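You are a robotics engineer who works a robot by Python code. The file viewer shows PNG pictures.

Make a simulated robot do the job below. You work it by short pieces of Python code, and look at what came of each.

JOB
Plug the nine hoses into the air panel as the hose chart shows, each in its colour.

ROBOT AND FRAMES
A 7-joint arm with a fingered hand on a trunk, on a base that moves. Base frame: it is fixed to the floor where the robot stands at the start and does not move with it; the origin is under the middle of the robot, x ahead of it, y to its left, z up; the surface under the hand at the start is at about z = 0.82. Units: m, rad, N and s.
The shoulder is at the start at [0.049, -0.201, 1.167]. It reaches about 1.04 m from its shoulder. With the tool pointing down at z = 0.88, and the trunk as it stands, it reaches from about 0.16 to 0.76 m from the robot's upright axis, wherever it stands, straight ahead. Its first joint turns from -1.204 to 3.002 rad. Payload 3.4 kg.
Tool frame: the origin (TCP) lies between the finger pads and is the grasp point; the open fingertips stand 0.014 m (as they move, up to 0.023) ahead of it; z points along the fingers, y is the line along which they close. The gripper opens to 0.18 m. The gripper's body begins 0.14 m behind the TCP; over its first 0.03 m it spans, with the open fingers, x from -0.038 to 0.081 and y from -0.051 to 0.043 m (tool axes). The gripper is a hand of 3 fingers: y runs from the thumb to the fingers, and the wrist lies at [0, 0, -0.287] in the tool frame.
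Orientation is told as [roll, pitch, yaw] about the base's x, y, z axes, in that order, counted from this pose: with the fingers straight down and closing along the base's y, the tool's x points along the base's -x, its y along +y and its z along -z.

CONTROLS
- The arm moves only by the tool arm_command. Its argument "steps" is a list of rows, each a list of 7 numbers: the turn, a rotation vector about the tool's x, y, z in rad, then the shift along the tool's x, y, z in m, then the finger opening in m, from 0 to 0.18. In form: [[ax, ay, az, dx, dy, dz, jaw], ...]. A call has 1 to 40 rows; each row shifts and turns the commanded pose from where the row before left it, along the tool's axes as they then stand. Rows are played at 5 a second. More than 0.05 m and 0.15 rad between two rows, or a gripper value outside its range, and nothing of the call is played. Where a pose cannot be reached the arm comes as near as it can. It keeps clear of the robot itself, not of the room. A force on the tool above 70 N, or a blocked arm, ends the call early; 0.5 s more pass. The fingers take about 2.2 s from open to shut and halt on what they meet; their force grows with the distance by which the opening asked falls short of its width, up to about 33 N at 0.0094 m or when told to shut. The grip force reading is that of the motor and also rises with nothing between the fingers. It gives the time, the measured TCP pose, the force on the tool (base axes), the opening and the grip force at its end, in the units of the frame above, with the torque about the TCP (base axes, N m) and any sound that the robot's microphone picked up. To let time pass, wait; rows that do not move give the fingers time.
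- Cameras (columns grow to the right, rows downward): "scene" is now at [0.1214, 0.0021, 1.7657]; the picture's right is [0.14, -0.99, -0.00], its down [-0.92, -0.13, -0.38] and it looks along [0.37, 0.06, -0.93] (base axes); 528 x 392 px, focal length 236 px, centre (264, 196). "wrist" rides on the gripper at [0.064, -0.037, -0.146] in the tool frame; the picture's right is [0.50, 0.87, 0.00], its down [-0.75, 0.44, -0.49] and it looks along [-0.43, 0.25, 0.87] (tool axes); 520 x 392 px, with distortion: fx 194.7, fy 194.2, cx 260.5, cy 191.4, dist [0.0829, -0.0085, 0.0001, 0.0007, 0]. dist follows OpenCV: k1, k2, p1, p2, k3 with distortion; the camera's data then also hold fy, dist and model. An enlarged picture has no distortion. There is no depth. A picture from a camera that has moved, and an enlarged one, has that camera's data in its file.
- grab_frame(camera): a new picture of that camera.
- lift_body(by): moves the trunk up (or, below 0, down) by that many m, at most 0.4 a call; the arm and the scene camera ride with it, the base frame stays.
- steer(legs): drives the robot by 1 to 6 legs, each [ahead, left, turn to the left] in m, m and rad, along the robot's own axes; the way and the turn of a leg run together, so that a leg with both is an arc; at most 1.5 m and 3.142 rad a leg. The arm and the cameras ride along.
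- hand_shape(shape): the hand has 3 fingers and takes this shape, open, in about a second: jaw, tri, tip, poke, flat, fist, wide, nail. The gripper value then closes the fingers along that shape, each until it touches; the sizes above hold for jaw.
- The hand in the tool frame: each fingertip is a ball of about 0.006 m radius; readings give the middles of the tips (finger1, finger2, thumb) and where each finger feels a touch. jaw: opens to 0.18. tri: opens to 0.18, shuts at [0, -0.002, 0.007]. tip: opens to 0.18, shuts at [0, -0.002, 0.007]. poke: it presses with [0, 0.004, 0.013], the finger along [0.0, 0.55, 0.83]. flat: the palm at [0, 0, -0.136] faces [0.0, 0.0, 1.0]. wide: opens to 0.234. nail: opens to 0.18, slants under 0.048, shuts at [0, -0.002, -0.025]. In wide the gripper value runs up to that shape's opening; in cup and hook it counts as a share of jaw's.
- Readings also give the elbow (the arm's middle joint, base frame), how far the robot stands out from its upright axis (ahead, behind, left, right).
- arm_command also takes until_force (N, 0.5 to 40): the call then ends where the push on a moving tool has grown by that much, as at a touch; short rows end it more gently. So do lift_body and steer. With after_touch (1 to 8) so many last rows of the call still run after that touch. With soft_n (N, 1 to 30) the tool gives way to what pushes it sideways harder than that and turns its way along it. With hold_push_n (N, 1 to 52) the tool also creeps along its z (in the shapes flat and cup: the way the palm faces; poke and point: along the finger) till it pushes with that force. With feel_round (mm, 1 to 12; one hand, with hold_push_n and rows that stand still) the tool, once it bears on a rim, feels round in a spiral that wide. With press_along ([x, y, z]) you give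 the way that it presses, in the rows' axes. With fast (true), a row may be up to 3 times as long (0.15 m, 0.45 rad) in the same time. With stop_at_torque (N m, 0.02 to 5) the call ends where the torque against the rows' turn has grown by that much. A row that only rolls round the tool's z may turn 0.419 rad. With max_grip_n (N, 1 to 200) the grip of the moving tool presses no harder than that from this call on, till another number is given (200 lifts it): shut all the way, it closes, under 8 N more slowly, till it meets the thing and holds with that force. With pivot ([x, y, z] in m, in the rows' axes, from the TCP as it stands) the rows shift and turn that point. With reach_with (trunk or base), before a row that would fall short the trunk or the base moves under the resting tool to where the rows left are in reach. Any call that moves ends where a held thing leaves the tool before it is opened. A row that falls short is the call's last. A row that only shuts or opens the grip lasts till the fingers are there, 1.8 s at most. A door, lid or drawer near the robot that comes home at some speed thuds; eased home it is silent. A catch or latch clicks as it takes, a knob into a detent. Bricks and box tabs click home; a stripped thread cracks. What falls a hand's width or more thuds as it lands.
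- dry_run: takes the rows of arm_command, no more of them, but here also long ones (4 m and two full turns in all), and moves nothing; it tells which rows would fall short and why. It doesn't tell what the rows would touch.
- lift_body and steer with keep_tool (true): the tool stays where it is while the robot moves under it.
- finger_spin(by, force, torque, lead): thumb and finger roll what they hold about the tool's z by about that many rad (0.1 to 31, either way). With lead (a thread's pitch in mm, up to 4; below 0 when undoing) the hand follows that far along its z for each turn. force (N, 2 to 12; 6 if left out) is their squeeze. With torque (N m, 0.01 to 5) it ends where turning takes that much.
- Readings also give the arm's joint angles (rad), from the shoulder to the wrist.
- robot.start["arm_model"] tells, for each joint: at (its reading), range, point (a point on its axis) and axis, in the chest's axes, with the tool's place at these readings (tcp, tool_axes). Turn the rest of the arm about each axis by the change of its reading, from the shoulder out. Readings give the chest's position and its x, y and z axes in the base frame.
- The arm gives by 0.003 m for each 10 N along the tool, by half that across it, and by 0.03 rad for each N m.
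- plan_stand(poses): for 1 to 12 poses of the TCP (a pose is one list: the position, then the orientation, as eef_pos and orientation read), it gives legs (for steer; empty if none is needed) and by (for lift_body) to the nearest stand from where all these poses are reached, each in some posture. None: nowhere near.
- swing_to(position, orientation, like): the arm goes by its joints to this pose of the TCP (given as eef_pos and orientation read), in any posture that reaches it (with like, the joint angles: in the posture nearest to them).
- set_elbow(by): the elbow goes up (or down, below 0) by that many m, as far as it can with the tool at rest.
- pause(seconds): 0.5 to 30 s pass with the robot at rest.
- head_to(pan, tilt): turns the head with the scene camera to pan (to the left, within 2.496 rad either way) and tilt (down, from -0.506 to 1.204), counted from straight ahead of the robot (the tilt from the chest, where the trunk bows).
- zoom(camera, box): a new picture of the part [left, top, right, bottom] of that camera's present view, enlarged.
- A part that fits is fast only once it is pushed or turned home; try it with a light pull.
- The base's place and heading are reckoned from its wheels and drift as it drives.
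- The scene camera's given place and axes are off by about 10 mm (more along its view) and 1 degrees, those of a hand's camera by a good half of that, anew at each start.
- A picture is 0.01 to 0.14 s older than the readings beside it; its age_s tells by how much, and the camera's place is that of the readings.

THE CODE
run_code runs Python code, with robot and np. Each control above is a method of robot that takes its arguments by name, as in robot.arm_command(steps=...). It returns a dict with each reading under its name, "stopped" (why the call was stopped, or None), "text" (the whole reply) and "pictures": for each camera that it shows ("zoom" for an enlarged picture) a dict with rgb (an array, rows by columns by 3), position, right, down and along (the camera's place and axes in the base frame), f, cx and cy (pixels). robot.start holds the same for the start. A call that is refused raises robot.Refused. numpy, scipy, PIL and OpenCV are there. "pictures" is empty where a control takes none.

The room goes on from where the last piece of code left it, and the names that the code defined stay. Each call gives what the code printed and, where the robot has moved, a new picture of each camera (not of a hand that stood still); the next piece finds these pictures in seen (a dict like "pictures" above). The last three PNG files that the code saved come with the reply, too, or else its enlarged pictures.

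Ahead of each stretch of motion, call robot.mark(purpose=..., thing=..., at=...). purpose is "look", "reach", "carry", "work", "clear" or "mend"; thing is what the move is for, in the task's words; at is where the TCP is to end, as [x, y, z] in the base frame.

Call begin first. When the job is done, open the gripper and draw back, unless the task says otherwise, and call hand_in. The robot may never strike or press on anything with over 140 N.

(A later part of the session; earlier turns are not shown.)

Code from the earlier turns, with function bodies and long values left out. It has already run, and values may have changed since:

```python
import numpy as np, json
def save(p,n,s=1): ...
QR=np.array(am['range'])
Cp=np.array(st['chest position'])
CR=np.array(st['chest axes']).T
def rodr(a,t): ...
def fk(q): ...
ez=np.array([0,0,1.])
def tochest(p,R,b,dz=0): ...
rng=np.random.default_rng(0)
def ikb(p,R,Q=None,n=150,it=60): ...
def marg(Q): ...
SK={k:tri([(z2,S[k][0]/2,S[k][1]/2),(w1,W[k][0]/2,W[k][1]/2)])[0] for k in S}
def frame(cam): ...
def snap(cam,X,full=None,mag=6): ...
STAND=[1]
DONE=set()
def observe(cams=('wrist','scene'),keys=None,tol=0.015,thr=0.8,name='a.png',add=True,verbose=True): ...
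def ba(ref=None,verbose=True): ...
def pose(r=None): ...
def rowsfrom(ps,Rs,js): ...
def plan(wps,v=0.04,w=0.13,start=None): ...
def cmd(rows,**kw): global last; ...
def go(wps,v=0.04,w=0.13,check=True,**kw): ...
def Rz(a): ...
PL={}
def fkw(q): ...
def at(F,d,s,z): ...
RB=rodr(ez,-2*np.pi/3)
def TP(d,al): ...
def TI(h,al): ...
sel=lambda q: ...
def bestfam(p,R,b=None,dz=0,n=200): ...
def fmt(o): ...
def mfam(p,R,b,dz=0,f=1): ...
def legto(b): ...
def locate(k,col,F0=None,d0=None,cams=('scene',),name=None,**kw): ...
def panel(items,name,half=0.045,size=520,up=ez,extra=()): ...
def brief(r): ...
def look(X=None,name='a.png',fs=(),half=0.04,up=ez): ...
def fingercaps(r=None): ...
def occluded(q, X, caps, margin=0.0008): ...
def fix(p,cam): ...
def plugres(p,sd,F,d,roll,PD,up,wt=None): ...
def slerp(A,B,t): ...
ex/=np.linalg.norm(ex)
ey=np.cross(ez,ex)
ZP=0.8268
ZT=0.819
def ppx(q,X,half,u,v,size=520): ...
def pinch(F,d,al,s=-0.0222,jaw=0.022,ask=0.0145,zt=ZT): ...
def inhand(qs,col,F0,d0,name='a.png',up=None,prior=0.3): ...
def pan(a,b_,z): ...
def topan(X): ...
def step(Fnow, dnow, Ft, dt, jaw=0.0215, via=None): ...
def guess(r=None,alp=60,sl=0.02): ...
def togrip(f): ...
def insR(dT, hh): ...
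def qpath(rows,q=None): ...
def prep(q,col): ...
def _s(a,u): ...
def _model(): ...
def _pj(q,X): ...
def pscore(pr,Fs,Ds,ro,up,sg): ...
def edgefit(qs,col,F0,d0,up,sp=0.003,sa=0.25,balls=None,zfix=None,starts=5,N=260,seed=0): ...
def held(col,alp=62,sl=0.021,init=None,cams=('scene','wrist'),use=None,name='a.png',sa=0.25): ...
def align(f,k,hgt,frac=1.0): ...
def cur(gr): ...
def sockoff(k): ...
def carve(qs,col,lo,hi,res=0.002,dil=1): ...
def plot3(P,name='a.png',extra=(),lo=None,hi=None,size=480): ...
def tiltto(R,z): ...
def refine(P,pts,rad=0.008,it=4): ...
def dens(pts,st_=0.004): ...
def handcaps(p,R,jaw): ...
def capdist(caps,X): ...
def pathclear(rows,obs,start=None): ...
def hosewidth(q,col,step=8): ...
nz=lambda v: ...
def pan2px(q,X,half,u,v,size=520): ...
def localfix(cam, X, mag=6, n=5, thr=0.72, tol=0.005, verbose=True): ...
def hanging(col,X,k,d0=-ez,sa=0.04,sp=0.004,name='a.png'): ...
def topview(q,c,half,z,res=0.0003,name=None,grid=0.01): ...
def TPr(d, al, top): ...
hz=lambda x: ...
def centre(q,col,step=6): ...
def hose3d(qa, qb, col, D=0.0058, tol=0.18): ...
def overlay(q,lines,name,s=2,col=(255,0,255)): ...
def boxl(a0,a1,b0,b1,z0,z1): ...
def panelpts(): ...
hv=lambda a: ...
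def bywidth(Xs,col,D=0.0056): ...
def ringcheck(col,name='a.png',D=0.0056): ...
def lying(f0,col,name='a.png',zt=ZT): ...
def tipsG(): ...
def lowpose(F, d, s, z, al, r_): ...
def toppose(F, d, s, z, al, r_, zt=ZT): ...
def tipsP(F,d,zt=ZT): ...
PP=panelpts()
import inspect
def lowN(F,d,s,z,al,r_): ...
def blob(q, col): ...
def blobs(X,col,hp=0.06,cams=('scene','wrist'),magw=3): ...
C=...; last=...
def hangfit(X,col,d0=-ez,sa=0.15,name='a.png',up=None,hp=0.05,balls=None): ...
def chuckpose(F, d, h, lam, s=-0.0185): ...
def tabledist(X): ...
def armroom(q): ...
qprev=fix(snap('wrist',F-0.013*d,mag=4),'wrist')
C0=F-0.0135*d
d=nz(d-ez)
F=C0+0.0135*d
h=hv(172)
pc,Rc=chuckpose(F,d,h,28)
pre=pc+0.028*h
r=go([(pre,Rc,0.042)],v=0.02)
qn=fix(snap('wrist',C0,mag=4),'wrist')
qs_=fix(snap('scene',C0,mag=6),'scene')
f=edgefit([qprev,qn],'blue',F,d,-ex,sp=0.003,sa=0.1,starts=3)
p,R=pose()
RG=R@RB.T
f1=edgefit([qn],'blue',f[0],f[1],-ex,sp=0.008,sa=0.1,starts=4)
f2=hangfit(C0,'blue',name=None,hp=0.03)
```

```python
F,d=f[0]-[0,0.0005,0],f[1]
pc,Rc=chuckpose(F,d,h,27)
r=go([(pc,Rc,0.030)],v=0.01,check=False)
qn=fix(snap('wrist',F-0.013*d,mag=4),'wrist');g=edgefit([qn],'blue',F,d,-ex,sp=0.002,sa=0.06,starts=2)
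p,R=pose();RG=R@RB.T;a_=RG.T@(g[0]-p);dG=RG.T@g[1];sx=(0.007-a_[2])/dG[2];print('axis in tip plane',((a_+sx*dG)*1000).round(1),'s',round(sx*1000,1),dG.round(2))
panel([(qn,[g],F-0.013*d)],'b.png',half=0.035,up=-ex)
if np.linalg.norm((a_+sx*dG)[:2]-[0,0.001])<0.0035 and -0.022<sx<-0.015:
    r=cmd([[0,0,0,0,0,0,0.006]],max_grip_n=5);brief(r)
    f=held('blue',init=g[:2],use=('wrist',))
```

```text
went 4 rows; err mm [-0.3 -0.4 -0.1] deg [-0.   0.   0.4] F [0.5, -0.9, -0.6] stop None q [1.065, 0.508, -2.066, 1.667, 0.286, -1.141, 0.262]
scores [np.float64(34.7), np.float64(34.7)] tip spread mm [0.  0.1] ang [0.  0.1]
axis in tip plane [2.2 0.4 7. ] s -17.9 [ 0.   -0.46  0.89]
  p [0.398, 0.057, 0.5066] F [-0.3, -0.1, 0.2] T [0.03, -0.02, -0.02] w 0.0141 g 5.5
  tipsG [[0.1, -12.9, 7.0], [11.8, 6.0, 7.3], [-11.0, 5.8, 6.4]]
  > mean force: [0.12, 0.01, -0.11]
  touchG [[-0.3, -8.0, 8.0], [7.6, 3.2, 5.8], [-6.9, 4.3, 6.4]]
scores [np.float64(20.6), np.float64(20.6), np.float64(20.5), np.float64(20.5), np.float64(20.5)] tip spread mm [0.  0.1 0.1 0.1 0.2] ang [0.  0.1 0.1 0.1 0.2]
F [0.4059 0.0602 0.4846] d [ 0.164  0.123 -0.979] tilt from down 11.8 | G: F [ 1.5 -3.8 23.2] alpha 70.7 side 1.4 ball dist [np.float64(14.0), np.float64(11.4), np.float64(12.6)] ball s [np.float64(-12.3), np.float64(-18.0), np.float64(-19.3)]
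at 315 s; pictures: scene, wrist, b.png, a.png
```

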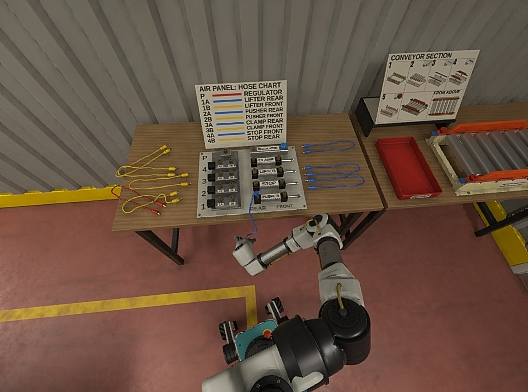

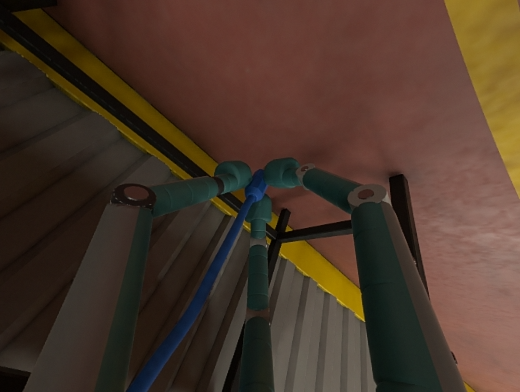

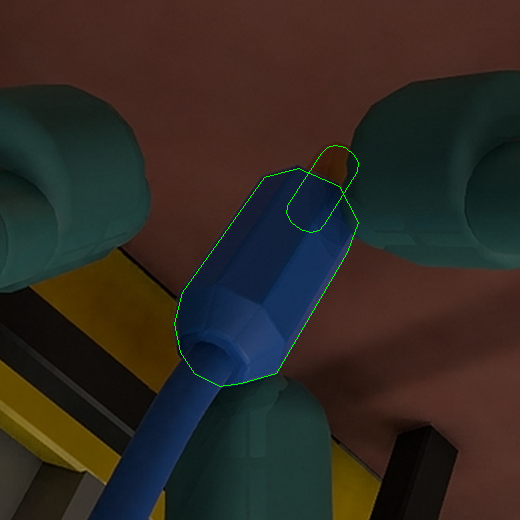

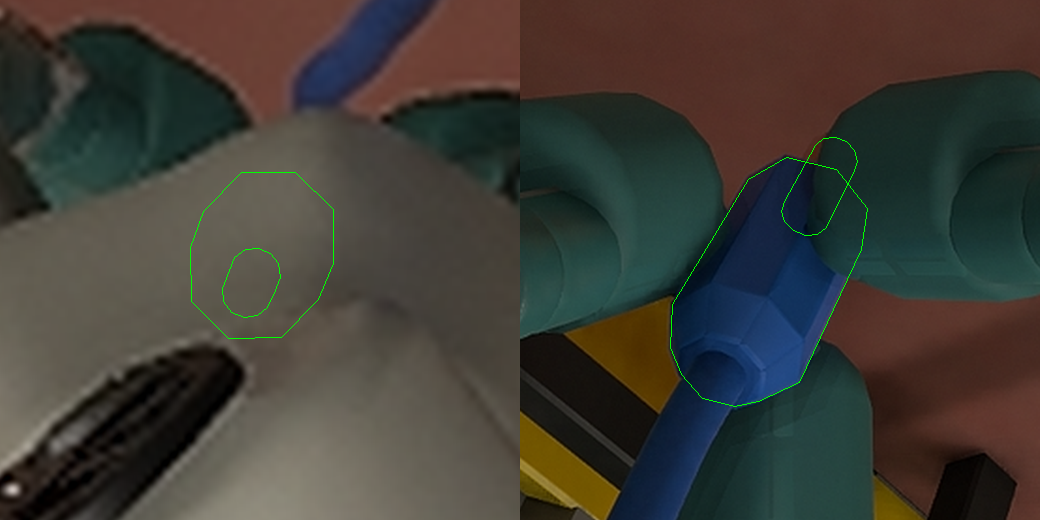

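```python
r=cmd([[0,0,0,0,0,0,0.0]],max_grip_n=15);brief(r)
f=held('blue',init=f[:2],use=('wrist',),name=None);gr=togrip(f)
Ri=insR(gr[1],hv(0));k='2A'
T=SK[k]+[0,0,0.03]-Ri@(gr[0]+0.0145*gr[1]);p,R=pose()
wps=[(np.array([0.335,0.075,0.62]),R,None),(np.array([0.31,0.11,0.85]),R,None),(np.array([0.39,0.135,0.97]),Ri,None),(T+[-0.03,0,0.03],Ri,None),(T,Ri,None)]
rows=plan(wps,0.04);Q=qpath(rows);print(len(rows),Q[-1].round(2),np.min([armroom(q[:7]) for q in Q],0),pathclear(rows,[PP]).ravel())
robot.mark(purpose='carry',thing='blue hose plug to 2A',at=T.tolist())
r=go(wps);brief(r);print(r['elbow'])
f=held('blue',init=cur(gr),use=('wrist',));e=sockoff(k)
```

```text
p [0.398, 0.057, 0.5066] F [1.1, 0.1, -0.2] T [0.0, 0.02, 0.02] w 0.0152 g 15.3
  tipsG [[0.2, -11.1, 6.0], [11.2, 4.8, 6.2], [-8.1, 4.7, 5.9]]
  > mean force: [-0.48, -0.35, 0.04]
  touchG [[1.9, -8.5, 7.1], [8.2, 3.7, 5.6], [-5.7, 3.7, 6.2]]
scores [np.float64(19.4), np.float64(19.4), np.float64(19.4), np.float64(19.4), np.float64(19.3)] tip spread mm [0.  0.  0.1 0.2 0.1] ang [0.  0.1 0.1 0.1 0.1]
F [0.4068 0.0606 0.4853] d [ 0.213  0.073 -0.974] tilt from down 13.0 | G: F [ 2.1 -2.8 23.1] alpha 73.9 side -1.2 ball dist [np.float64(12.8), np.float64(9.2), np.float64(10.9)] ball s [np.float64(-14.0), np.float64(-18.5), np.float64(-18.3)]
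17 [ 1.63  0.47 -1.43  1.64  1.27 -1.66 -0.59  0.  ] [0.106 0.073 0.044] [174. 176. 173. 167. 151. 139. 133. 128. 121. 115. 109. 106.  97.  83.  76.  79.  47.]
went 17 rows; err mm [-0.3 -1.3  0.8] deg [ 0.1 -0.1 -0.1] F [-0.1, -0.2, 0.1] stop None q [1.679, 0.468, -1.497, 1.655, 1.306, -1.623, -0.571]
  p [0.5373, 0.1351, 0.9484] F [-0.1, -0.2, 0.1] T [-0.02, 0.0, -0.06] w 0.0149 g 14.8
  tipsG [[0.0, -10.2, 6.2], [12.0, 5.2, 7.6], [-8.1, 4.7, 5.9]]
  touchG [[0.6, -6.8, 7.0], [8.7, 5.0, 6.7], [-4.9, 4.1, 4.6]]
[0.3462, -0.2189, 1.1799]
scores [np.float64(15.4), np.float64(15.4), np.float64(15.4), np.float64(15.4), np.float64(15.1)] tip spread mm [0.  0.1 0.3 0.1 0.5] ang [0.  0.1 0.1 0.1 0.1]
F [0.5427 0.1386 0.9264] d [ 0.07  -0.001 -0.998] tilt from down 4.0 | G: F [ 3.  -1.  22.7] alpha 77.9 side -1.2 ball dist [np.float64(12.9), np.float64(9.1), np.float64(11.7)] ball s [np.float64(-14.2), np.float64(-16.3), np.float64(-17.4)]

socket offset mm [0.7 2.  0. ] ['4B', '3B', '2B', '1A', '1B', 'REG', 'CR', 'LR']
at 320 s; pictures: scene, wrist, a.png
```

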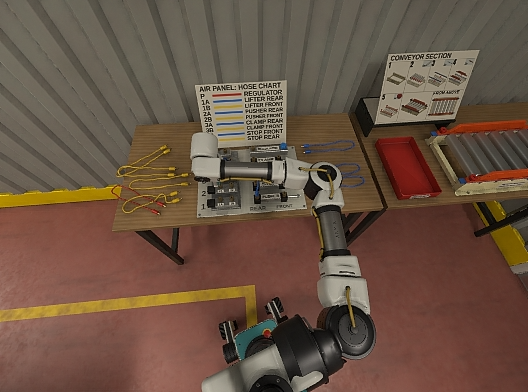

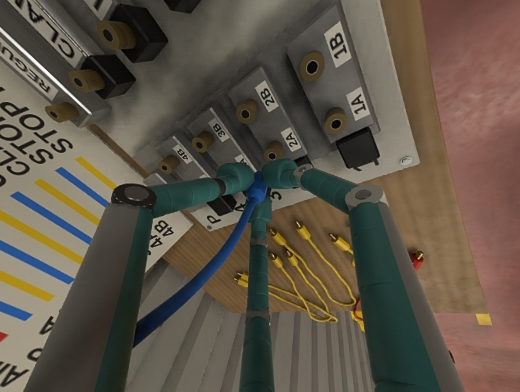

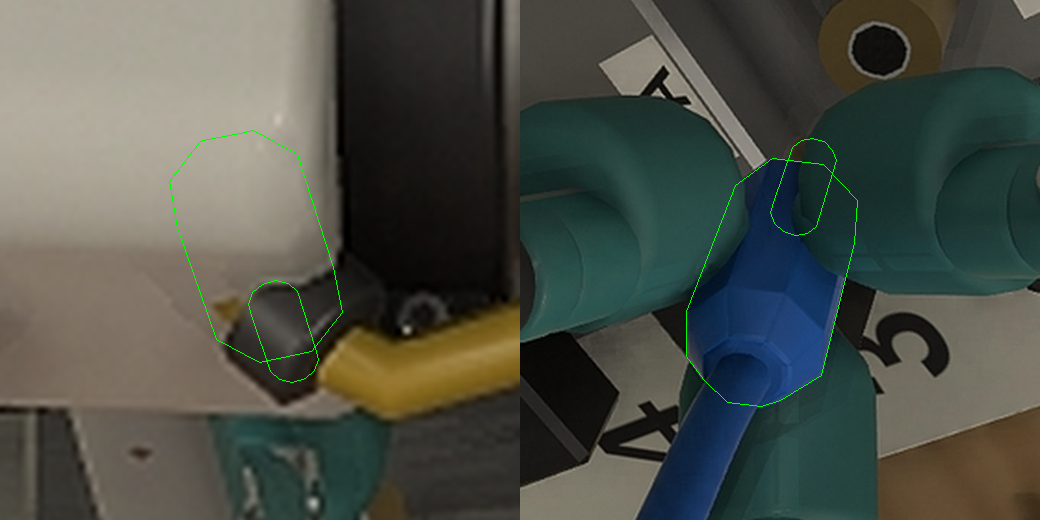

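```python
def nearer(f,mm):
    c=fix(frame('wrist'),'wrist')['position'];return (f[0]-mm*0.001*nz(f[0]-c),f[1],f[2])
g=nearer(f,2.0)
T,R2,gr=align(g,k,0.006);T=T+e
robot.mark(purpose='work',thing='blue hose plug into 2A',at=(T-[0,0,0.02]).tolist())
r=go([(T,R2,None)],v=0.012,check=False)
f=held('blue',init=cur(gr),use=('wrist',),name='b.png');e=sockoff(k);g=nearer(f,2.0)
print('tip off mm',((g[0]+0.0145*g[1]-SK[k]-e)*1000).round(1))
T,R2,gr=align(g,k,-0.010);T=T+e;p,R=pose()
r=go([(np.r_[T[:2],p[2]-0.002],R2,None),(T,R2,None)],v=0.002,until_force=4.0,check=False);brief(r)
Fc,dc=cur(gr);print('tip off mm',((Fc+0.0145*dc-SK[k]-e)*1000).round(1))
f=held('blue',init=cur(gr),use=('wrist',))
```

```text
went 3 rows; err mm [ 0.9  2.3 -1.1] deg [-0.1  0.2  0.1] F [-0.7, 0.0, -0.5] stop None q [1.642, 0.445, -1.491, 1.576, 1.335, -1.6, -0.616]
scores [np.float64(17.5), np.float64(17.5), np.float64(17.4), np.float64(17.3), np.float64(17.3)] tip spread mm [0.  0.2 0.3 0.3 0.1] ang [0.  0.1 0.1 0.  0.1]
F [0.5439 0.1423 0.8974] d [ 0.001 -0.009 -1.   ] tilt from down 0.5 | G: F [ 1.3 -1.  23.3] alpha 77.8 side -1.8 ball dist [np.float64(12.7), np.float64(10.5), np.float64(10.2)] ball s [np.float64(-14.7), np.float64(-17.0), np.float64(-17.9)]

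socket offset mm [0.1 1.3 0. ] ['3B', '2B', '1A', '1B', 'CR', 'LR']
tip off mm [1.7 1.1 4.3]
went 8 rows; err mm [1.2 0.9 4.8] deg [-0.  -0.1 -0. ] F [-0.5, -0.3, -1.0] stop stopped in row 8: the force on the tool changed by as much as was asked; the commanded pose now lies on the row's line, as far along as the tool got q [1.625, 0.452, -1.492, 1.587, 1.323, -1.587, -0.613]
  p [0.5394, 0.14, 0.9108] F [-0.5, -0.3, -1.0] T [0.01, 0.0, -0.01] w 0.015 g 15.0
  tipsG [[-0.8, -9.8, 5.3], [12.0, 5.2, 7.6], [-8.1, 4.7, 5.9]]
  touchG [[-0.1, -6.6, 7.4], [8.7, 4.5, 5.7], [-5.8, 3.7, 5.5]]
  > stopped in row 8: the force on the tool changed by as much as was asked; the commanded pose now lies on the row's line, as far along as the tool got
tip off mm [ 1.1  0.9 -5.2]
scores [np.float64(18.0), np.float64(17.8), np.float64(17.5), np.float64(16.9), np.float64(16.9)] tip spread mm [0.  0.3 0.2 0.2 0.4] ang [0.  0.1 0.3 0.4 0.3]
F [0.542  0.1422 0.8876] d [-0.044 -0.023 -0.999] tilt from down 2.8 | G: F [ 1.5 -2.4 23.2] alpha 75.3 side -3.1 ball dist [np.float64(12.2), np.float64(10.1), np.float64(10.9)] ball s [np.float64(-15.3), np.float64(-17.6), np.float64(-18.0)]
at 323 s; pictures: scene, wrist, b.png, a.png
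```

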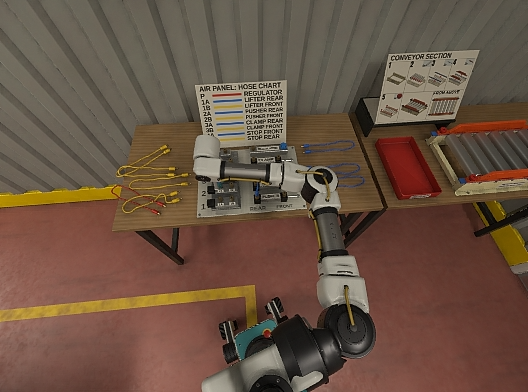

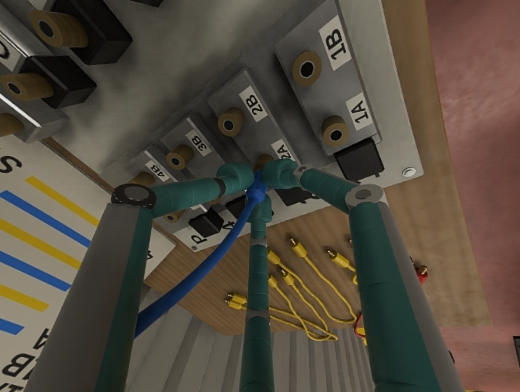

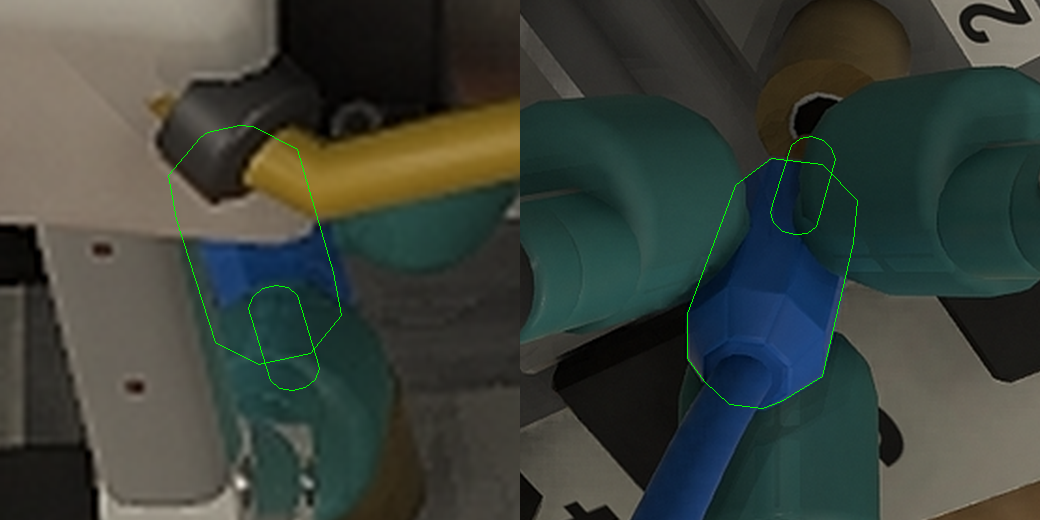

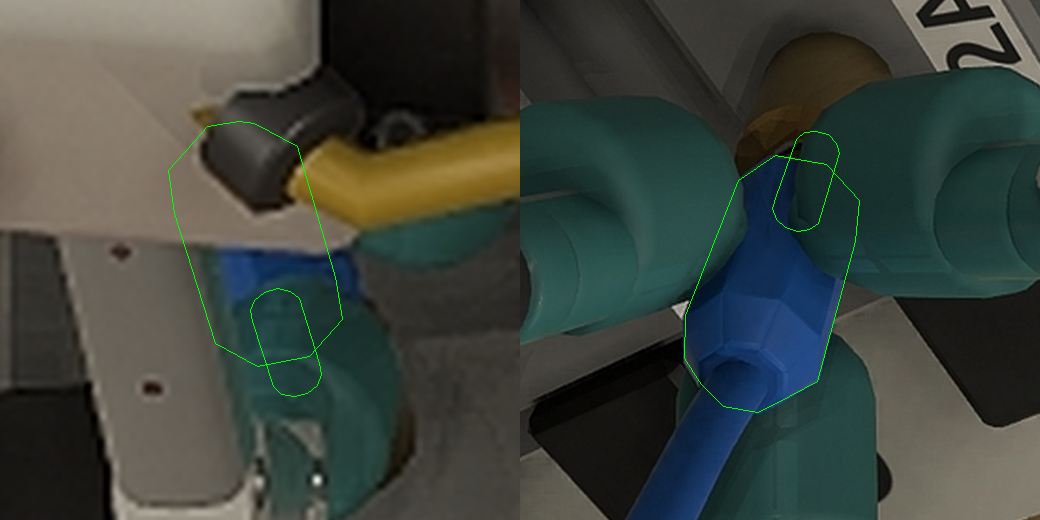

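```python
p,R=pose()
r=go([(p+[-0.001,-0.0007,-0.002],R,None),(p+[-0.001,-0.0007,-0.017],R,None)],v=0.002,until_force=18.0,check=False);brief(r)
print('went down mm',round((p-pose()[0])[2]*1000,1))
f=held('blue',init=cur(gr),use=('wrist',))
```

```text
went 9 rows; err mm [-1.8 -0.2  6.1] deg [-0.2  0.4  0.1] F [0.1, -0.5, 10.1] stop None q [1.606, 0.459, -1.496, 1.597, 1.302, -1.571, -0.604]
  p [0.5366, 0.1391, 0.8999] F [0.1, -0.5, 10.1] T [0.0, -0.04, -0.02] w 0.0151 g 14.9
  tipsG [[-0.8, -9.8, 5.3], [11.0, 6.4, 6.9], [-8.9, 4.8, 5.3]]
  touchG [[0.7, -6.6, 5.1], [8.3, 4.6, 5.7], [-5.8, 4.8, 4.8]]
  > heard: snap
went down mm 10.9
scores [np.float64(15.3), np.float64(15.3), np.float64(15.2), np.float64(15.2), np.float64(14.4)] tip spread mm [0.  0.1 0.  0.1 0.1] ang [0.  0.  0.1 0.1 0.1]
F [0.5409 0.1405 0.8788] d [-0.019 -0.015 -1.   ] tilt from down 1.4 | G: F [ 0.7 -0.4 21.6] alpha 76.4 side -2.8 ball dist [np.float64(13.2), np.float64(10.0), np.float64(10.5)] ball s [np.float64(-13.5), np.float64(-16.4), np.float64(-16.6)]
at 325 s; pictures: scene, wrist, a.png
```

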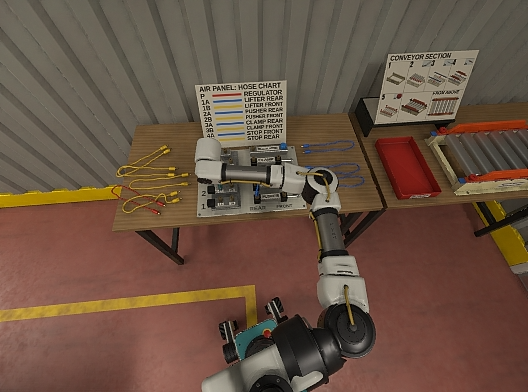

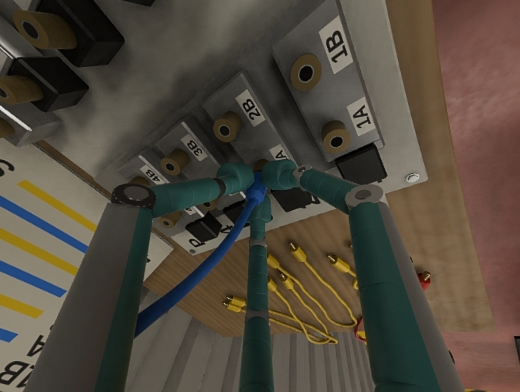

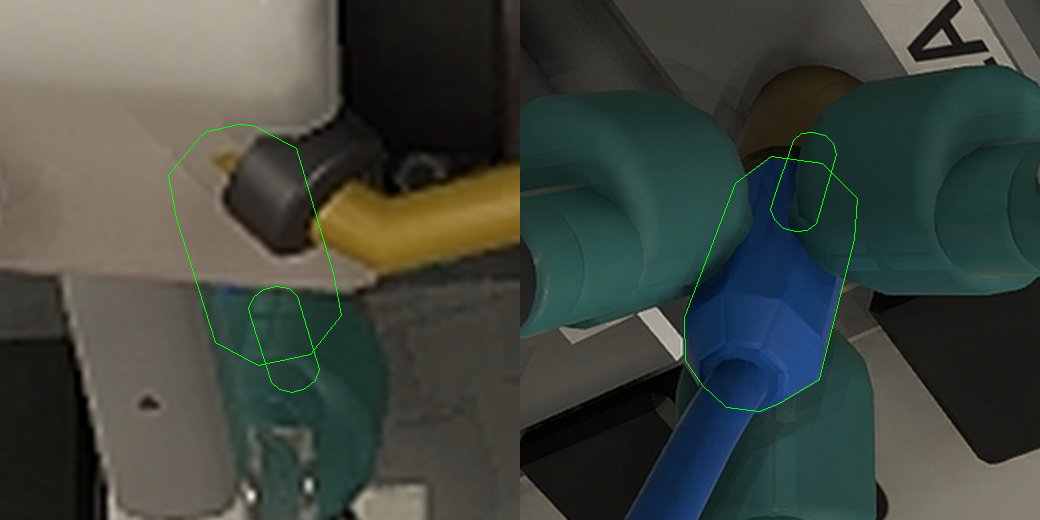

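```python
def letgo(k,back,pull=0.009,extra=None):
    p,R=pose()
    r=cmd(rowsfrom([p,p+[0,0,pull/2],p+[0,0,pull],p+[0,0,pull],p+[0,0,pull]],[R]*5,[0]*5));print('pull: F',r['contact_force'],'rose mm',round((pose()[0]-p)[2]*1000,1),[l for l in r['text'].split('\n') if 'mean' in l or 'heard' in l])
    p,R=pose();robot.mark(purpose='clear',thing='plug in '+k,at=(p+back+[0,0,0.06]).tolist())
    r=cmd([[0,0,0,0,0,0,0.036]]);DONE.add(k)
    return go([(p+0.25*back+[0,0,0.024],R,0.04),(p+back+[0,0,0.06],R,0.04)]+(extra or []),v=0.025)
r=letgo('2A',np.array([-0.09,0,0]));PP=panelpts()
q=snap('scene',np.array([0.52,0.05,0.88]),mag=3);save(q,'a.png',2)
```

```text
pull: F [-0.7, 0.8, -2.2] rose mm 2.2 ['mean force: [-0.29, 0.77, -1.04]']
went 5 rows; err mm [-1.   2.7  1.9] deg [0. 0. 0.] F [-0.1, 0.0, -0.4] stop None q [1.686, 0.497, -1.433, 1.883, 1.414, -1.71, -0.375]
at 330 s; pictures: scene, wrist, a.png
```

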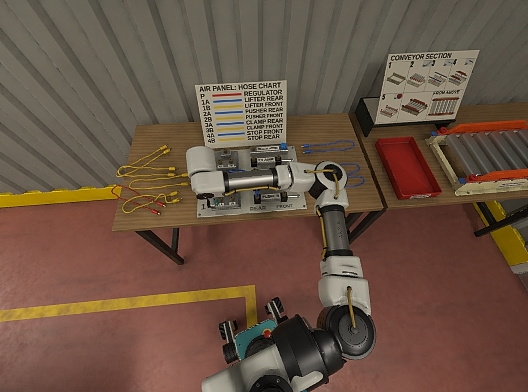

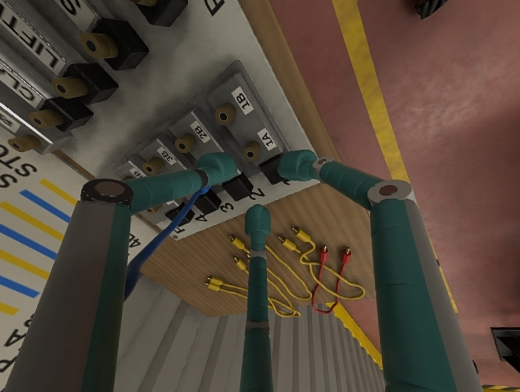

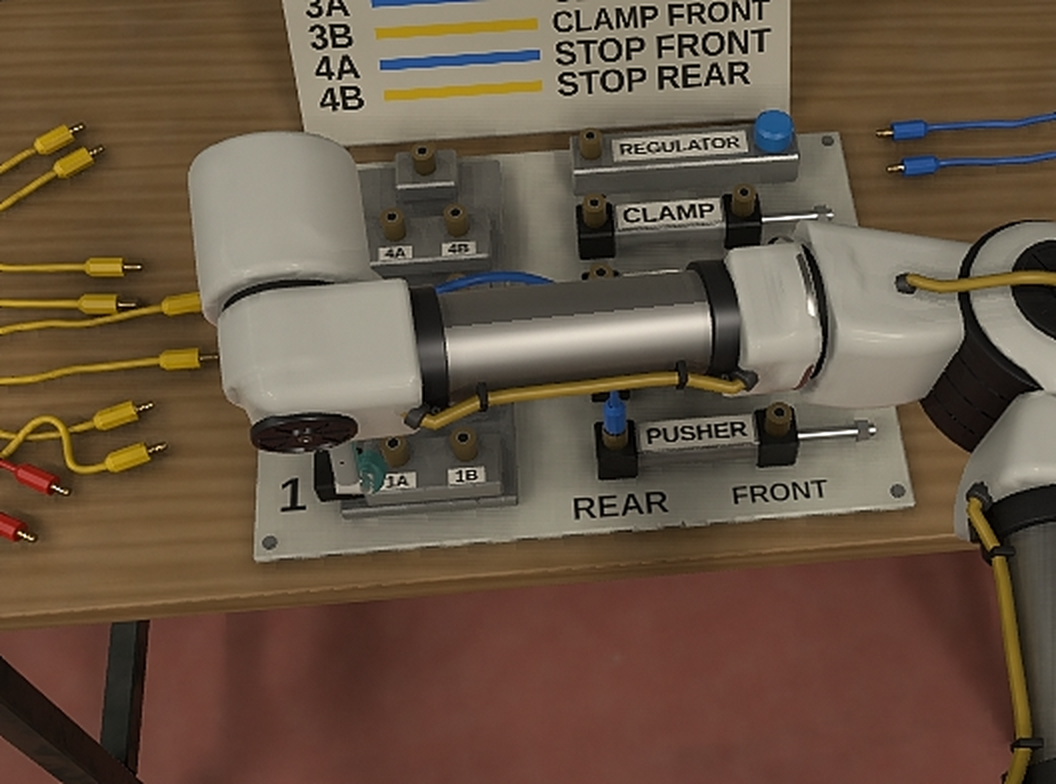

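```python
q=fix(snap('scene',np.array([0.60,0.45,0.82]),mag=4),'scene');save(q,'b.png',2)
topview(q,(0.62,0.45),0.24,0.824,res=0.0005,name='a.png',grid=0.02)
print({k:(PL[k][0].round(3).tolist(),round(np.degrees(np.arctan2(PL[k][1][1],PL[k][1][0])))) for k in PL})
print(QR)
```

```text
{'B1a': ([0.462, -0.247, 0.829], 86), 'B1b': ([0.451, 0.302, 0.827], 65), 'B2a': ([0.542, -0.272, 0.828], 91), 'B2b': ([0.582, -0.27, 0.828], 92), 'B3a': ([0.617, -0.268, 0.828], 93), 'B3b': ([0.657, -0.266, 0.828], 91), 'B4a': ([0.756, -0.279, 0.828], 96), 'B4b': ([0.796, -0.275, 0.828], 96)}
[[-1.15192  2.96706]
 [-0.40143  2.56563]
 [-2.56563  2.56563]
 [ 0.03491  2.51327]
 [-2.86234  2.86234]
 [-2.00713  2.00713]
 [-3.00197  3.00197]]
at 330 s; pictures: b.png, a.png
```

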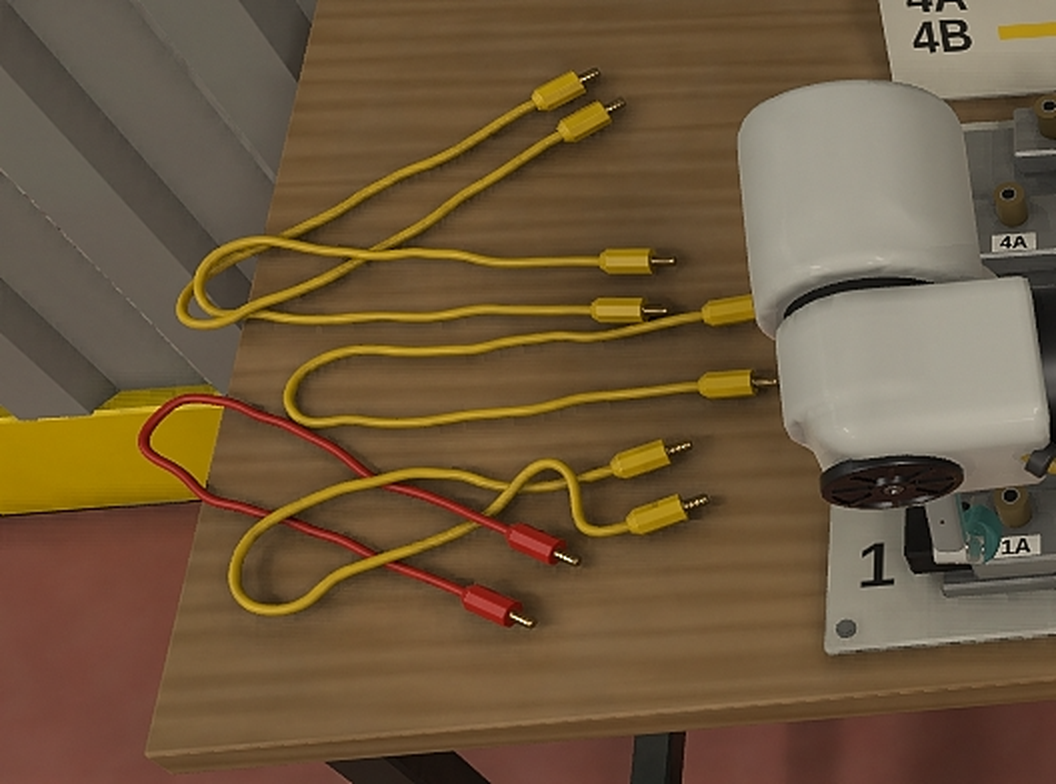

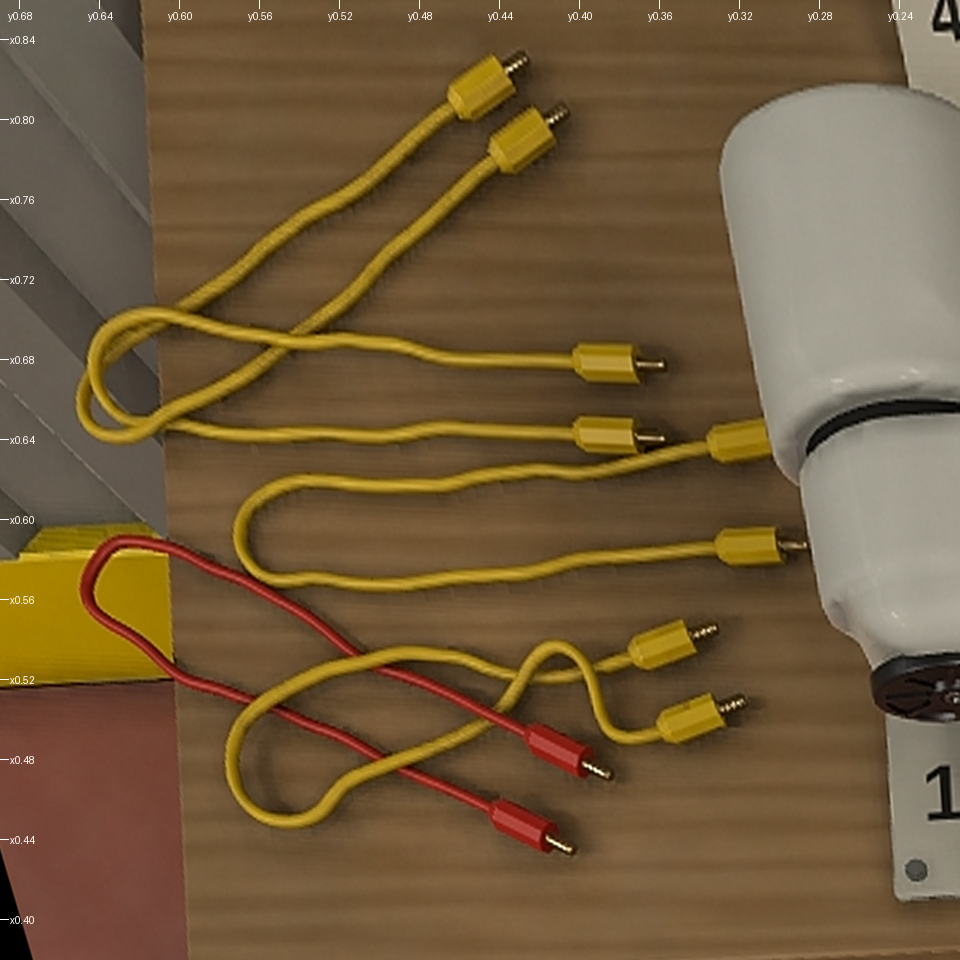

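```python
for k_,F_,h_ in [('Y1a',(0.503,0.330),-70),('Y1b',(0.540,0.346),-70),('Y2a',(0.585,0.301),-87),('Y3a',(0.639,0.372),-92),('Y3b',(0.675,0.372),-92),('Y4a',(0.795,0.417),-54),('Y4b',(0.820,0.437),-54),('Ra',(0.438,0.416),-118),('Rb',(0.475,0.398),-118)]:
    locate(k_,'yellow' if k_[0]=='Y' else 'red',np.array([*F_,ZP]),hv(h_),name='a.png' if k_=='Y2a' else 'b.png' if k_=='Ra' else None)
PL['Y2b']=(np.array([0.639,0.305,ZP]),hv(-78))
def fkB(q,b,dz=0):
    Rb=rodr(ez,b[2]);c=np.array([b[0],b[1],dz])+Rb@Cp;C=Rb@CR;p,R,P,A=fk(np.array(q,float));return c+C@p,C@R,c+P@C.T
def fam(p,R,b,dz=0,n=120,zmin=1.1):
    Q=rng.uniform(QR[:,0],QR[:,1],(n,7));Q[:,0]=rng.uniform(0.8,2.6,n);Q[:,2]=rng.uniform(-2.4,0,n);Q[:,1]=rng.uniform(0,1.8,n);Q[:,5]=-abs(Q[:,5])
    Q,e=ikb(*tochest(p,R,b,dz),Q=Q,it=35);Q=Q[(e<2e-3)&(Q[:,2]<0.3)&(Q[:,0]>0)&(Q[:,5]<0)]
    Q=Q[[fkB(q,b,dz)[2][3][2]>zmin for q in Q]] if len(Q) else Q
    return None if not len(Q) else Q[np.argmax(marg(Q))]
F,d=PL['Y2a'][:2];Rp=TP(d,np.radians(50));T=at(F,d,-0.0222,ZT+0.02)
for b in [(x,y,th) for x in (-0.05,0.06) for y in (0.25,0.4,0.55,0.7) for th in (-0.4,0,0.35)]:
    q_=fam(T,Rp,b);print(b,None if q_ is None else (q_.round(2),marg(q_).round(2),fkB(q_,b)[2][3].round(2)))
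```

```text
Y1a [0.5035 0.3296 0.8268] dir -69.1 pitch 0.0 rms 0.23 moved [ 0.5 -0.4  0. ]
Y1b [0.5405 0.3438 0.8268] dir -68.2 pitch 0.0 rms 0.33 moved [ 0.5 -2.2  0. ]
Y2a [0.5853 0.2988 0.8268] dir -87.0 pitch 0.0 rms 0.43 moved [ 0.3 -2.2  0. ]
Y3a [0.6392 0.3694 0.8268] dir -92.6 pitch 0.0 rms 2.05 moved [ 0.2 -2.6  0. ]
Y3b [0.6762 0.3698 0.8268] dir -91.2 pitch 0.0 rms 0.54 moved [ 1.2 -2.2  0. ]
Y4a [0.7952 0.4161 0.8268] dir -53.7 pitch 0.0 rms 0.4 moved [ 0.2 -0.9  0. ]
Y4b [0.8209 0.4364 0.8268] dir -55.5 pitch 0.0 rms 0.41 moved [ 0.9 -0.6  0. ]
Ra [0.4395 0.4139 0.8268] dir -116.2 pitch 0.0 rms 0.17 moved [ 1.5 -2.1  0. ]
Rb [0.4771 0.3964 0.8268] dir -116.9 pitch 0.0 rms 0.17 moved [ 2.1 -1.6  0. ]
(-0.05, 0.25, -0.4) None
(-0.05, 0.25, 0) None
(-0.05, 0.25, 0.35) (array([ 1.79, -0.09, -2.33,  1.09,  1.87, -1.82, -2.36]), np.float64(0.18), array([0.4 , 0.26, 1.19]))
(-0.05, 0.4, -0.4) None
(-0.05, 0.4, 0) (array([ 1.8 , -0.16, -2.28,  1.22,  1.68, -1.77, -2.45]), np.float64(0.23), array([0.37, 0.29, 1.2 ]))
(-0.05, 0.4, 0.35) (array([ 1.88,  0.32, -2.3 ,  1.59,  1.68, -1.78, -2.23]), np.float64(0.22), array([0.44, 0.26, 1.23]))
(-0.05, 0.55, -0.4) (array([ 1.6 , -0.25, -2.02,  1.1 ,  1.18, -1.86, -2.75]), np.float64(0.15), array([0.3 , 0.32, 1.13]))
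(-0.05, 0.55, 0) (array([ 1.82,  0.23, -2.23,  1.55,  1.45, -1.78, -2.43]), np.float64(0.23), array([0.38, 0.29, 1.21]))
(-0.05, 0.55, 0.35) (array([ 1.93,  0.69, -2.36,  1.85,  1.45, -1.78, -2.27]), np.float64(0.21), array([0.43, 0.27, 1.23]))
(-0.05, 0.7, -0.4) (array([ 1.78, -0.04, -2.28,  1.28,  1.32, -1.59, -2.76]), np.float64(0.24), array([0.28, 0.38, 1.19]))
(-0.05, 0.7, 0) (array([ 1.82,  0.55, -2.24,  1.67,  1.22, -1.74, -2.57]), np.float64(0.27), array([0.34, 0.32, 1.2 ]))
(-0.05, 0.7, 0.35) (array([ 1.94,  1.06, -2.39,  1.93,  1.15, -1.8 , -2.47]), np.float64(0.18), array([0.37, 0.29, 1.2 ]))
(0.06, 0.25, -0.4) None
(0.06, 0.25, 0) (array([ 1.7 , -0.39, -2.06,  1.17,  1.71, -1.99, -2.21]), np.float64(0.01), array([0.45, 0.22, 1.16]))
(0.06, 0.25, 0.35) (array([ 1.94, -0.09, -2.33,  1.51,  2.04, -1.72, -2.06]), np.float64(0.23), array([0.5 , 0.26, 1.25]))
(0.06, 0.4, -0.4) None
(0.06, 0.4, 0) (array([ 1.95, -0.12, -2.28,  1.67,  1.83, -1.7 , -2.13]), np.float64(0.28), array([0.48, 0.27, 1.26]))
(0.06, 0.4, 0.35) (array([ 1.98,  0.32, -2.33,  1.94,  1.81, -1.72, -1.93]), np.float64(0.24), array([0.55, 0.26, 1.26]))
(0.06, 0.55, -0.4) (array([ 1.85, -0.15, -2.17,  1.67,  1.48, -1.78, -2.35]), np.float64(0.23), array([0.4 , 0.28, 1.22]))
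(0.06, 0.55, 0) (array([ 1.96,  0.27, -2.32,  1.96,  1.57, -1.72, -2.13]), np.float64(0.24), array([0.48, 0.27, 1.25]))
(0.06, 0.55, 0.35) (array([ 1.97,  0.76, -2.37,  2.2 ,  1.5 , -1.84, -1.98]), np.float64(0.17), array([0.53, 0.24, 1.23]))
(0.06, 0.7, -0.4) (array([ 1.87,  0.16, -2.26,  1.79,  1.28, -1.69, -2.48]), np.float64(0.31), array([0.36, 0.32, 1.23]))
(0.06, 0.7, 0) (array([ 1.9 ,  0.69, -2.32,  2.08,  1.22, -1.81, -2.32]), np.float64(0.19), array([0.41, 0.27, 1.22]))
(0.06, 0.7, 0.35) (array([ 2.01,  1.22, -2.47,  2.28,  1.11, -1.93, -2.27]), np.float64(0.08), array([0.44, 0.24, 1.19]))
at 330 s; pictures: a.png, b.png
```

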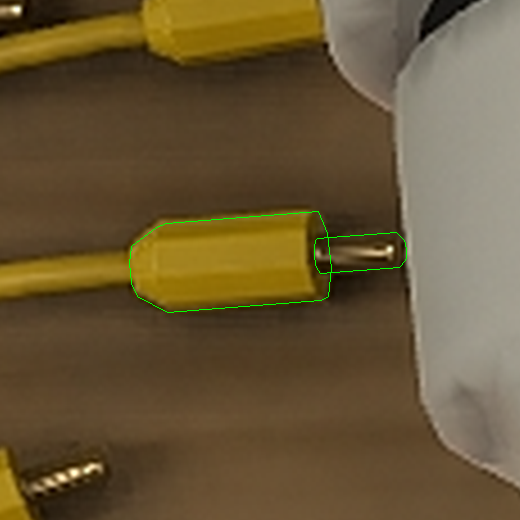

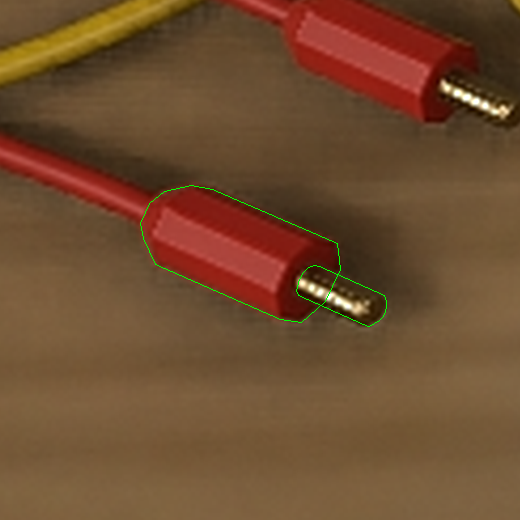

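```python
F,d=PL['Y2a'][:2];Rp=TP(d,np.radians(50));pre=at(F,d,-0.032,ZT+0.06)
robot.mark(purpose='reach',thing='yellow hose plug',at=at(F,d,-0.022,ZT+0.02).tolist())
last=robot.steer(legs=[legto([0.02,0.47,0.1])]);STAND[0]+=1;print(last['stopped'],last['robot x, y, heading'],last['eef_pos'],last['elbow'])
last=robot.head_to(pan=-0.3,tilt=1.05)
p,R=pose()
wps=[((p+pre)/2+[0,0,0.01],TP(hv(225),np.radians(18)),0.03),(pre,Rp,0.022)]
rows=plan(wps,0.04,0.14);Q=qpath(rows);print(Q[::3].round(2),Q[-1].round(2));print(robot.dry_run(steps=rows)['text'])
```

```text
None [0.0112, 0.4817, 0.11] [0.6361, 0.5021, 0.9631] [0.4489, 0.1717, 1.1821]
[[ 1.68  0.51 -1.43  1.84  1.47 -1.71 -0.55  0.  ]
 [ 1.68  0.51 -1.42  1.72  1.61 -1.78 -1.    0.  ]
 [ 1.67  0.48 -1.44  1.6   1.69 -1.9  -1.43  0.  ]
 [ 1.69  0.43 -1.55  1.55  1.69 -2.01 -1.77  0.  ]
 [ 1.77  0.37 -1.82  1.64  1.66 -2.01 -2.01  0.  ]
 [ 1.8   0.33 -2.03  1.79  1.53 -2.01 -2.19  0.  ]] [ 1.8   0.33 -2.03  1.79  1.53 -2.01 -2.19  0.  ]
every row is in reach
fingertips at the last pose, as now bent (base frame): [[0.585, 0.309, 0.895], [0.56, 0.333, 0.864], [0.606, 0.335, 0.865]]
at 335 s; pictures: scene, wrist
```

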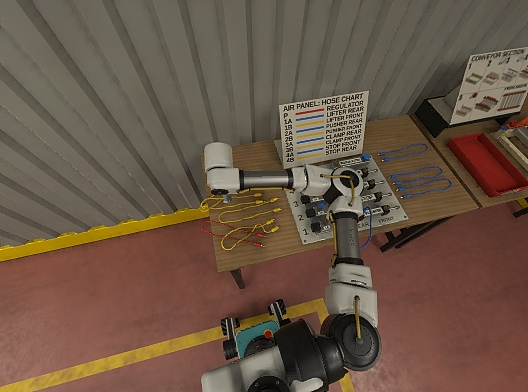

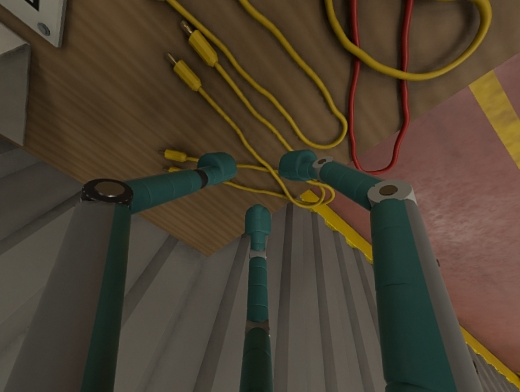

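```python
def restand(tol=0.03,cams=('scene',)):
    old={k:SK[k].copy() for k in SK};o=observe(cams=cams,tol=tol,name=None,thr=0.76);ba(verbose=False)
    A=np.array([old[k][:2] for k in SK]);B=np.array([SK[k][:2] for k in SK]);a,b=A.mean(0),B.mean(0);th=np.arctan2(np.cross(np.c_[A-a,0*A[:,0]],np.c_[B-b,0*A[:,0]])[:,2].sum(),((A-a)*(B-b)).sum());Y=Rz(th)
    for k in PL: PL[k]=(Y@(PL[k][0]-[*a,0])+[*b,0],Y@PL[k][1],*PL[k][2:])
    global ex,ey,PP
    ex=Y@ex;ey=Y@ey;PP=panelpts();print('panel shift mm',((b-a)*1000).round(1),'deg',round(np.degrees(th),2),len(o))
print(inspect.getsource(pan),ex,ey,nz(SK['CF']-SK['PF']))
restand()
F,d=locate('Y2a','yellow',name='a.png')[:2];Rp=TP(d,np.radians(50));pre=at(F,d,-0.030,ZT+0.058)
p,R=pose()
wps=[((p+pre)/2+[0,0,0.01],TP(hv(225),np.radians(18)),0.03),(pre,Rp,0.022)]
r=go(wps,0.04,0.14);print(r['elbow'])
```

```text
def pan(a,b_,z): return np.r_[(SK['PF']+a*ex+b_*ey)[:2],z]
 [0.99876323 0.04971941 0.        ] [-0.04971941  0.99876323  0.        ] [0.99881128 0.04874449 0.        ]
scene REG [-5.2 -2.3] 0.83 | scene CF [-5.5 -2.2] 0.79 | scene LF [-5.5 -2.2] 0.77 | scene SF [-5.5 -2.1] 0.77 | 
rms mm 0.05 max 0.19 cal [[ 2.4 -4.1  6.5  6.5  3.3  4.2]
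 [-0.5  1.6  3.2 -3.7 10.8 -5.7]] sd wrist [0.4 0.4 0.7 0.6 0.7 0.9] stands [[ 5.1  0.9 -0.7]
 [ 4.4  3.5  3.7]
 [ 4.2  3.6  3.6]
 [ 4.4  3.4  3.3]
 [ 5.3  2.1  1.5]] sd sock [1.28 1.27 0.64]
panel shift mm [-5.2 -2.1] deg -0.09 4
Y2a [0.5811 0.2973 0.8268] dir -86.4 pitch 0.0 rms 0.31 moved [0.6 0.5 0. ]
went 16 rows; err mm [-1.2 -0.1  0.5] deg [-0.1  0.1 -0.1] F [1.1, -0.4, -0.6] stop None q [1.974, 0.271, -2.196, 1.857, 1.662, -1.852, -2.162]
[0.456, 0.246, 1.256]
at 338 s; pictures: scene, wrist, a.png
```

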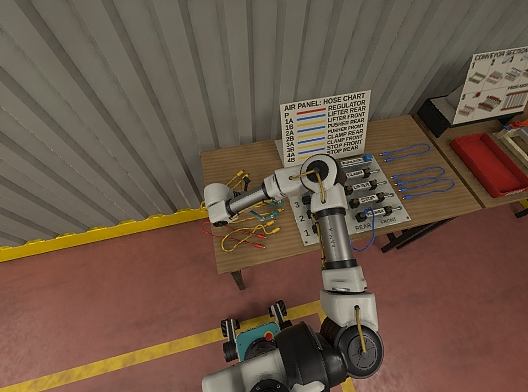

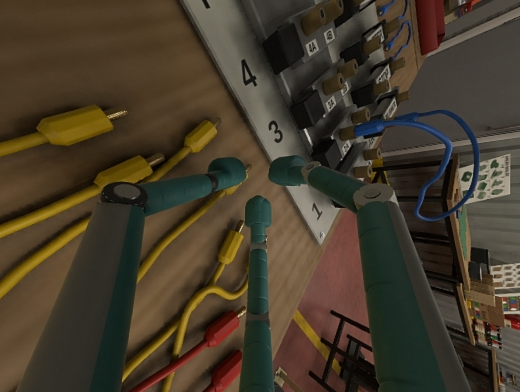

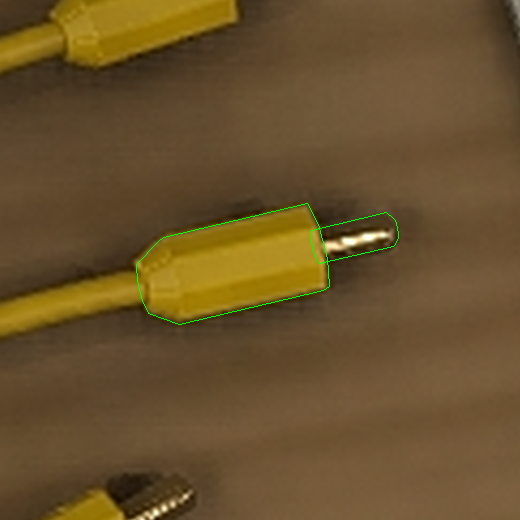

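```python
for k_ in ('Y2b','Y1b','Y3b'):
    try:
        f0=locate(k_,'yellow',cams=('scene',));f1=locate(k_,'yellow',cams=('wrist',))
    except Exception as e_: print(k_,e_)
qw=fix(snap('wrist',pan(0.11,0.388,0.825),mag=2.5),'wrist');im=topview(qw,(0.59,0.275),0.06,0.825,res=0.00015,name='a.png')
look(F-0.01*d,name='b.png',fs=[PL['Y2a']])
print(pan(0.11,0.388,0.825))
```

```text
code19:15: RuntimeWarning: divide by zero encountered in scalar divide
  if bestr is None or rr.cost<bestr[0]: bestr=(rr.cost,x,np.sqrt((rr.fun**2).sum()/sum(w.sum() for w in wts)))
Y2b [0.8684 1.1482 0.8268] dir 51.1 pitch 0.0 rms inf moved [234.2 845.4   0. ]
code19:15: RuntimeWarning: invalid value encountered in scalar divide
  if bestr is None or rr.cost<bestr[0]: bestr=(rr.cost,x,np.sqrt((rr.fun**2).sum()/sum(w.sum() for w in wts)))
Y2b [0.8684 1.1482 0.8268] dir 51.1 pitch 0.0 rms nan moved [0. 0. 0.]
Y1b [0.5358 0.3419 0.8268] dir -69.3 pitch 0.0 rms 0.43 moved [0.  0.1 0. ]
Y1b [0.5347 0.3413 0.8268] dir -69.7 pitch 0.0 rms 0.44 moved [-1.2 -0.6  0. ]
Y3b [-0.673   0.6426  0.8268] dir -10.1 pitch 0.0 rms inf moved [-1344.5   275.      0. ]
Y3b [-0.673   0.6426  0.8268] dir -10.1 pitch 0.0 rms nan moved [0. 0. 0.]
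Traceback (most recent call last):
  File "code185", line 7, in <module>
    look(F-0.01*d,name='b.png',fs=[PL['Y2a']])
    ~~~~^^^^^^^^^^^^^^^^^^^^^^^^^^^^^^^^^^^^^^
  File "code39", line 20, in look
    panel([(q,fs,X) for q in qs],name,half=half,up=up);return qs
    ~~~~~^^^^^^^^^^^^^^^^^^^^^^^^^^^^^^^^^^^^^^^^^^^^^
  File "code38", line 16, in panel
    W_.paste(drawplug(q,fs,None,s=s,PD=PD,up=up,extra=extra).crop((int(u[0]-size/2),int(u[1]-size/2),int(u[0]-size/2)+size,int(u[1]-size/2)+size)),(i*size,0))
             ~~~~~~~~^^^^^^^^^^^^^^^^^^^^^^^^^^^^^^^^^^^^^^^
  File "code16", line 21, in drawplug
    for pts in plugpts(*f,PD=PD,up=up):
               ~~~~~~~^^^^^^^^^^^^^^^^
TypeError: plugpts() got multiple values for argument 'PD'
at 338 s; pictures: a.png
```

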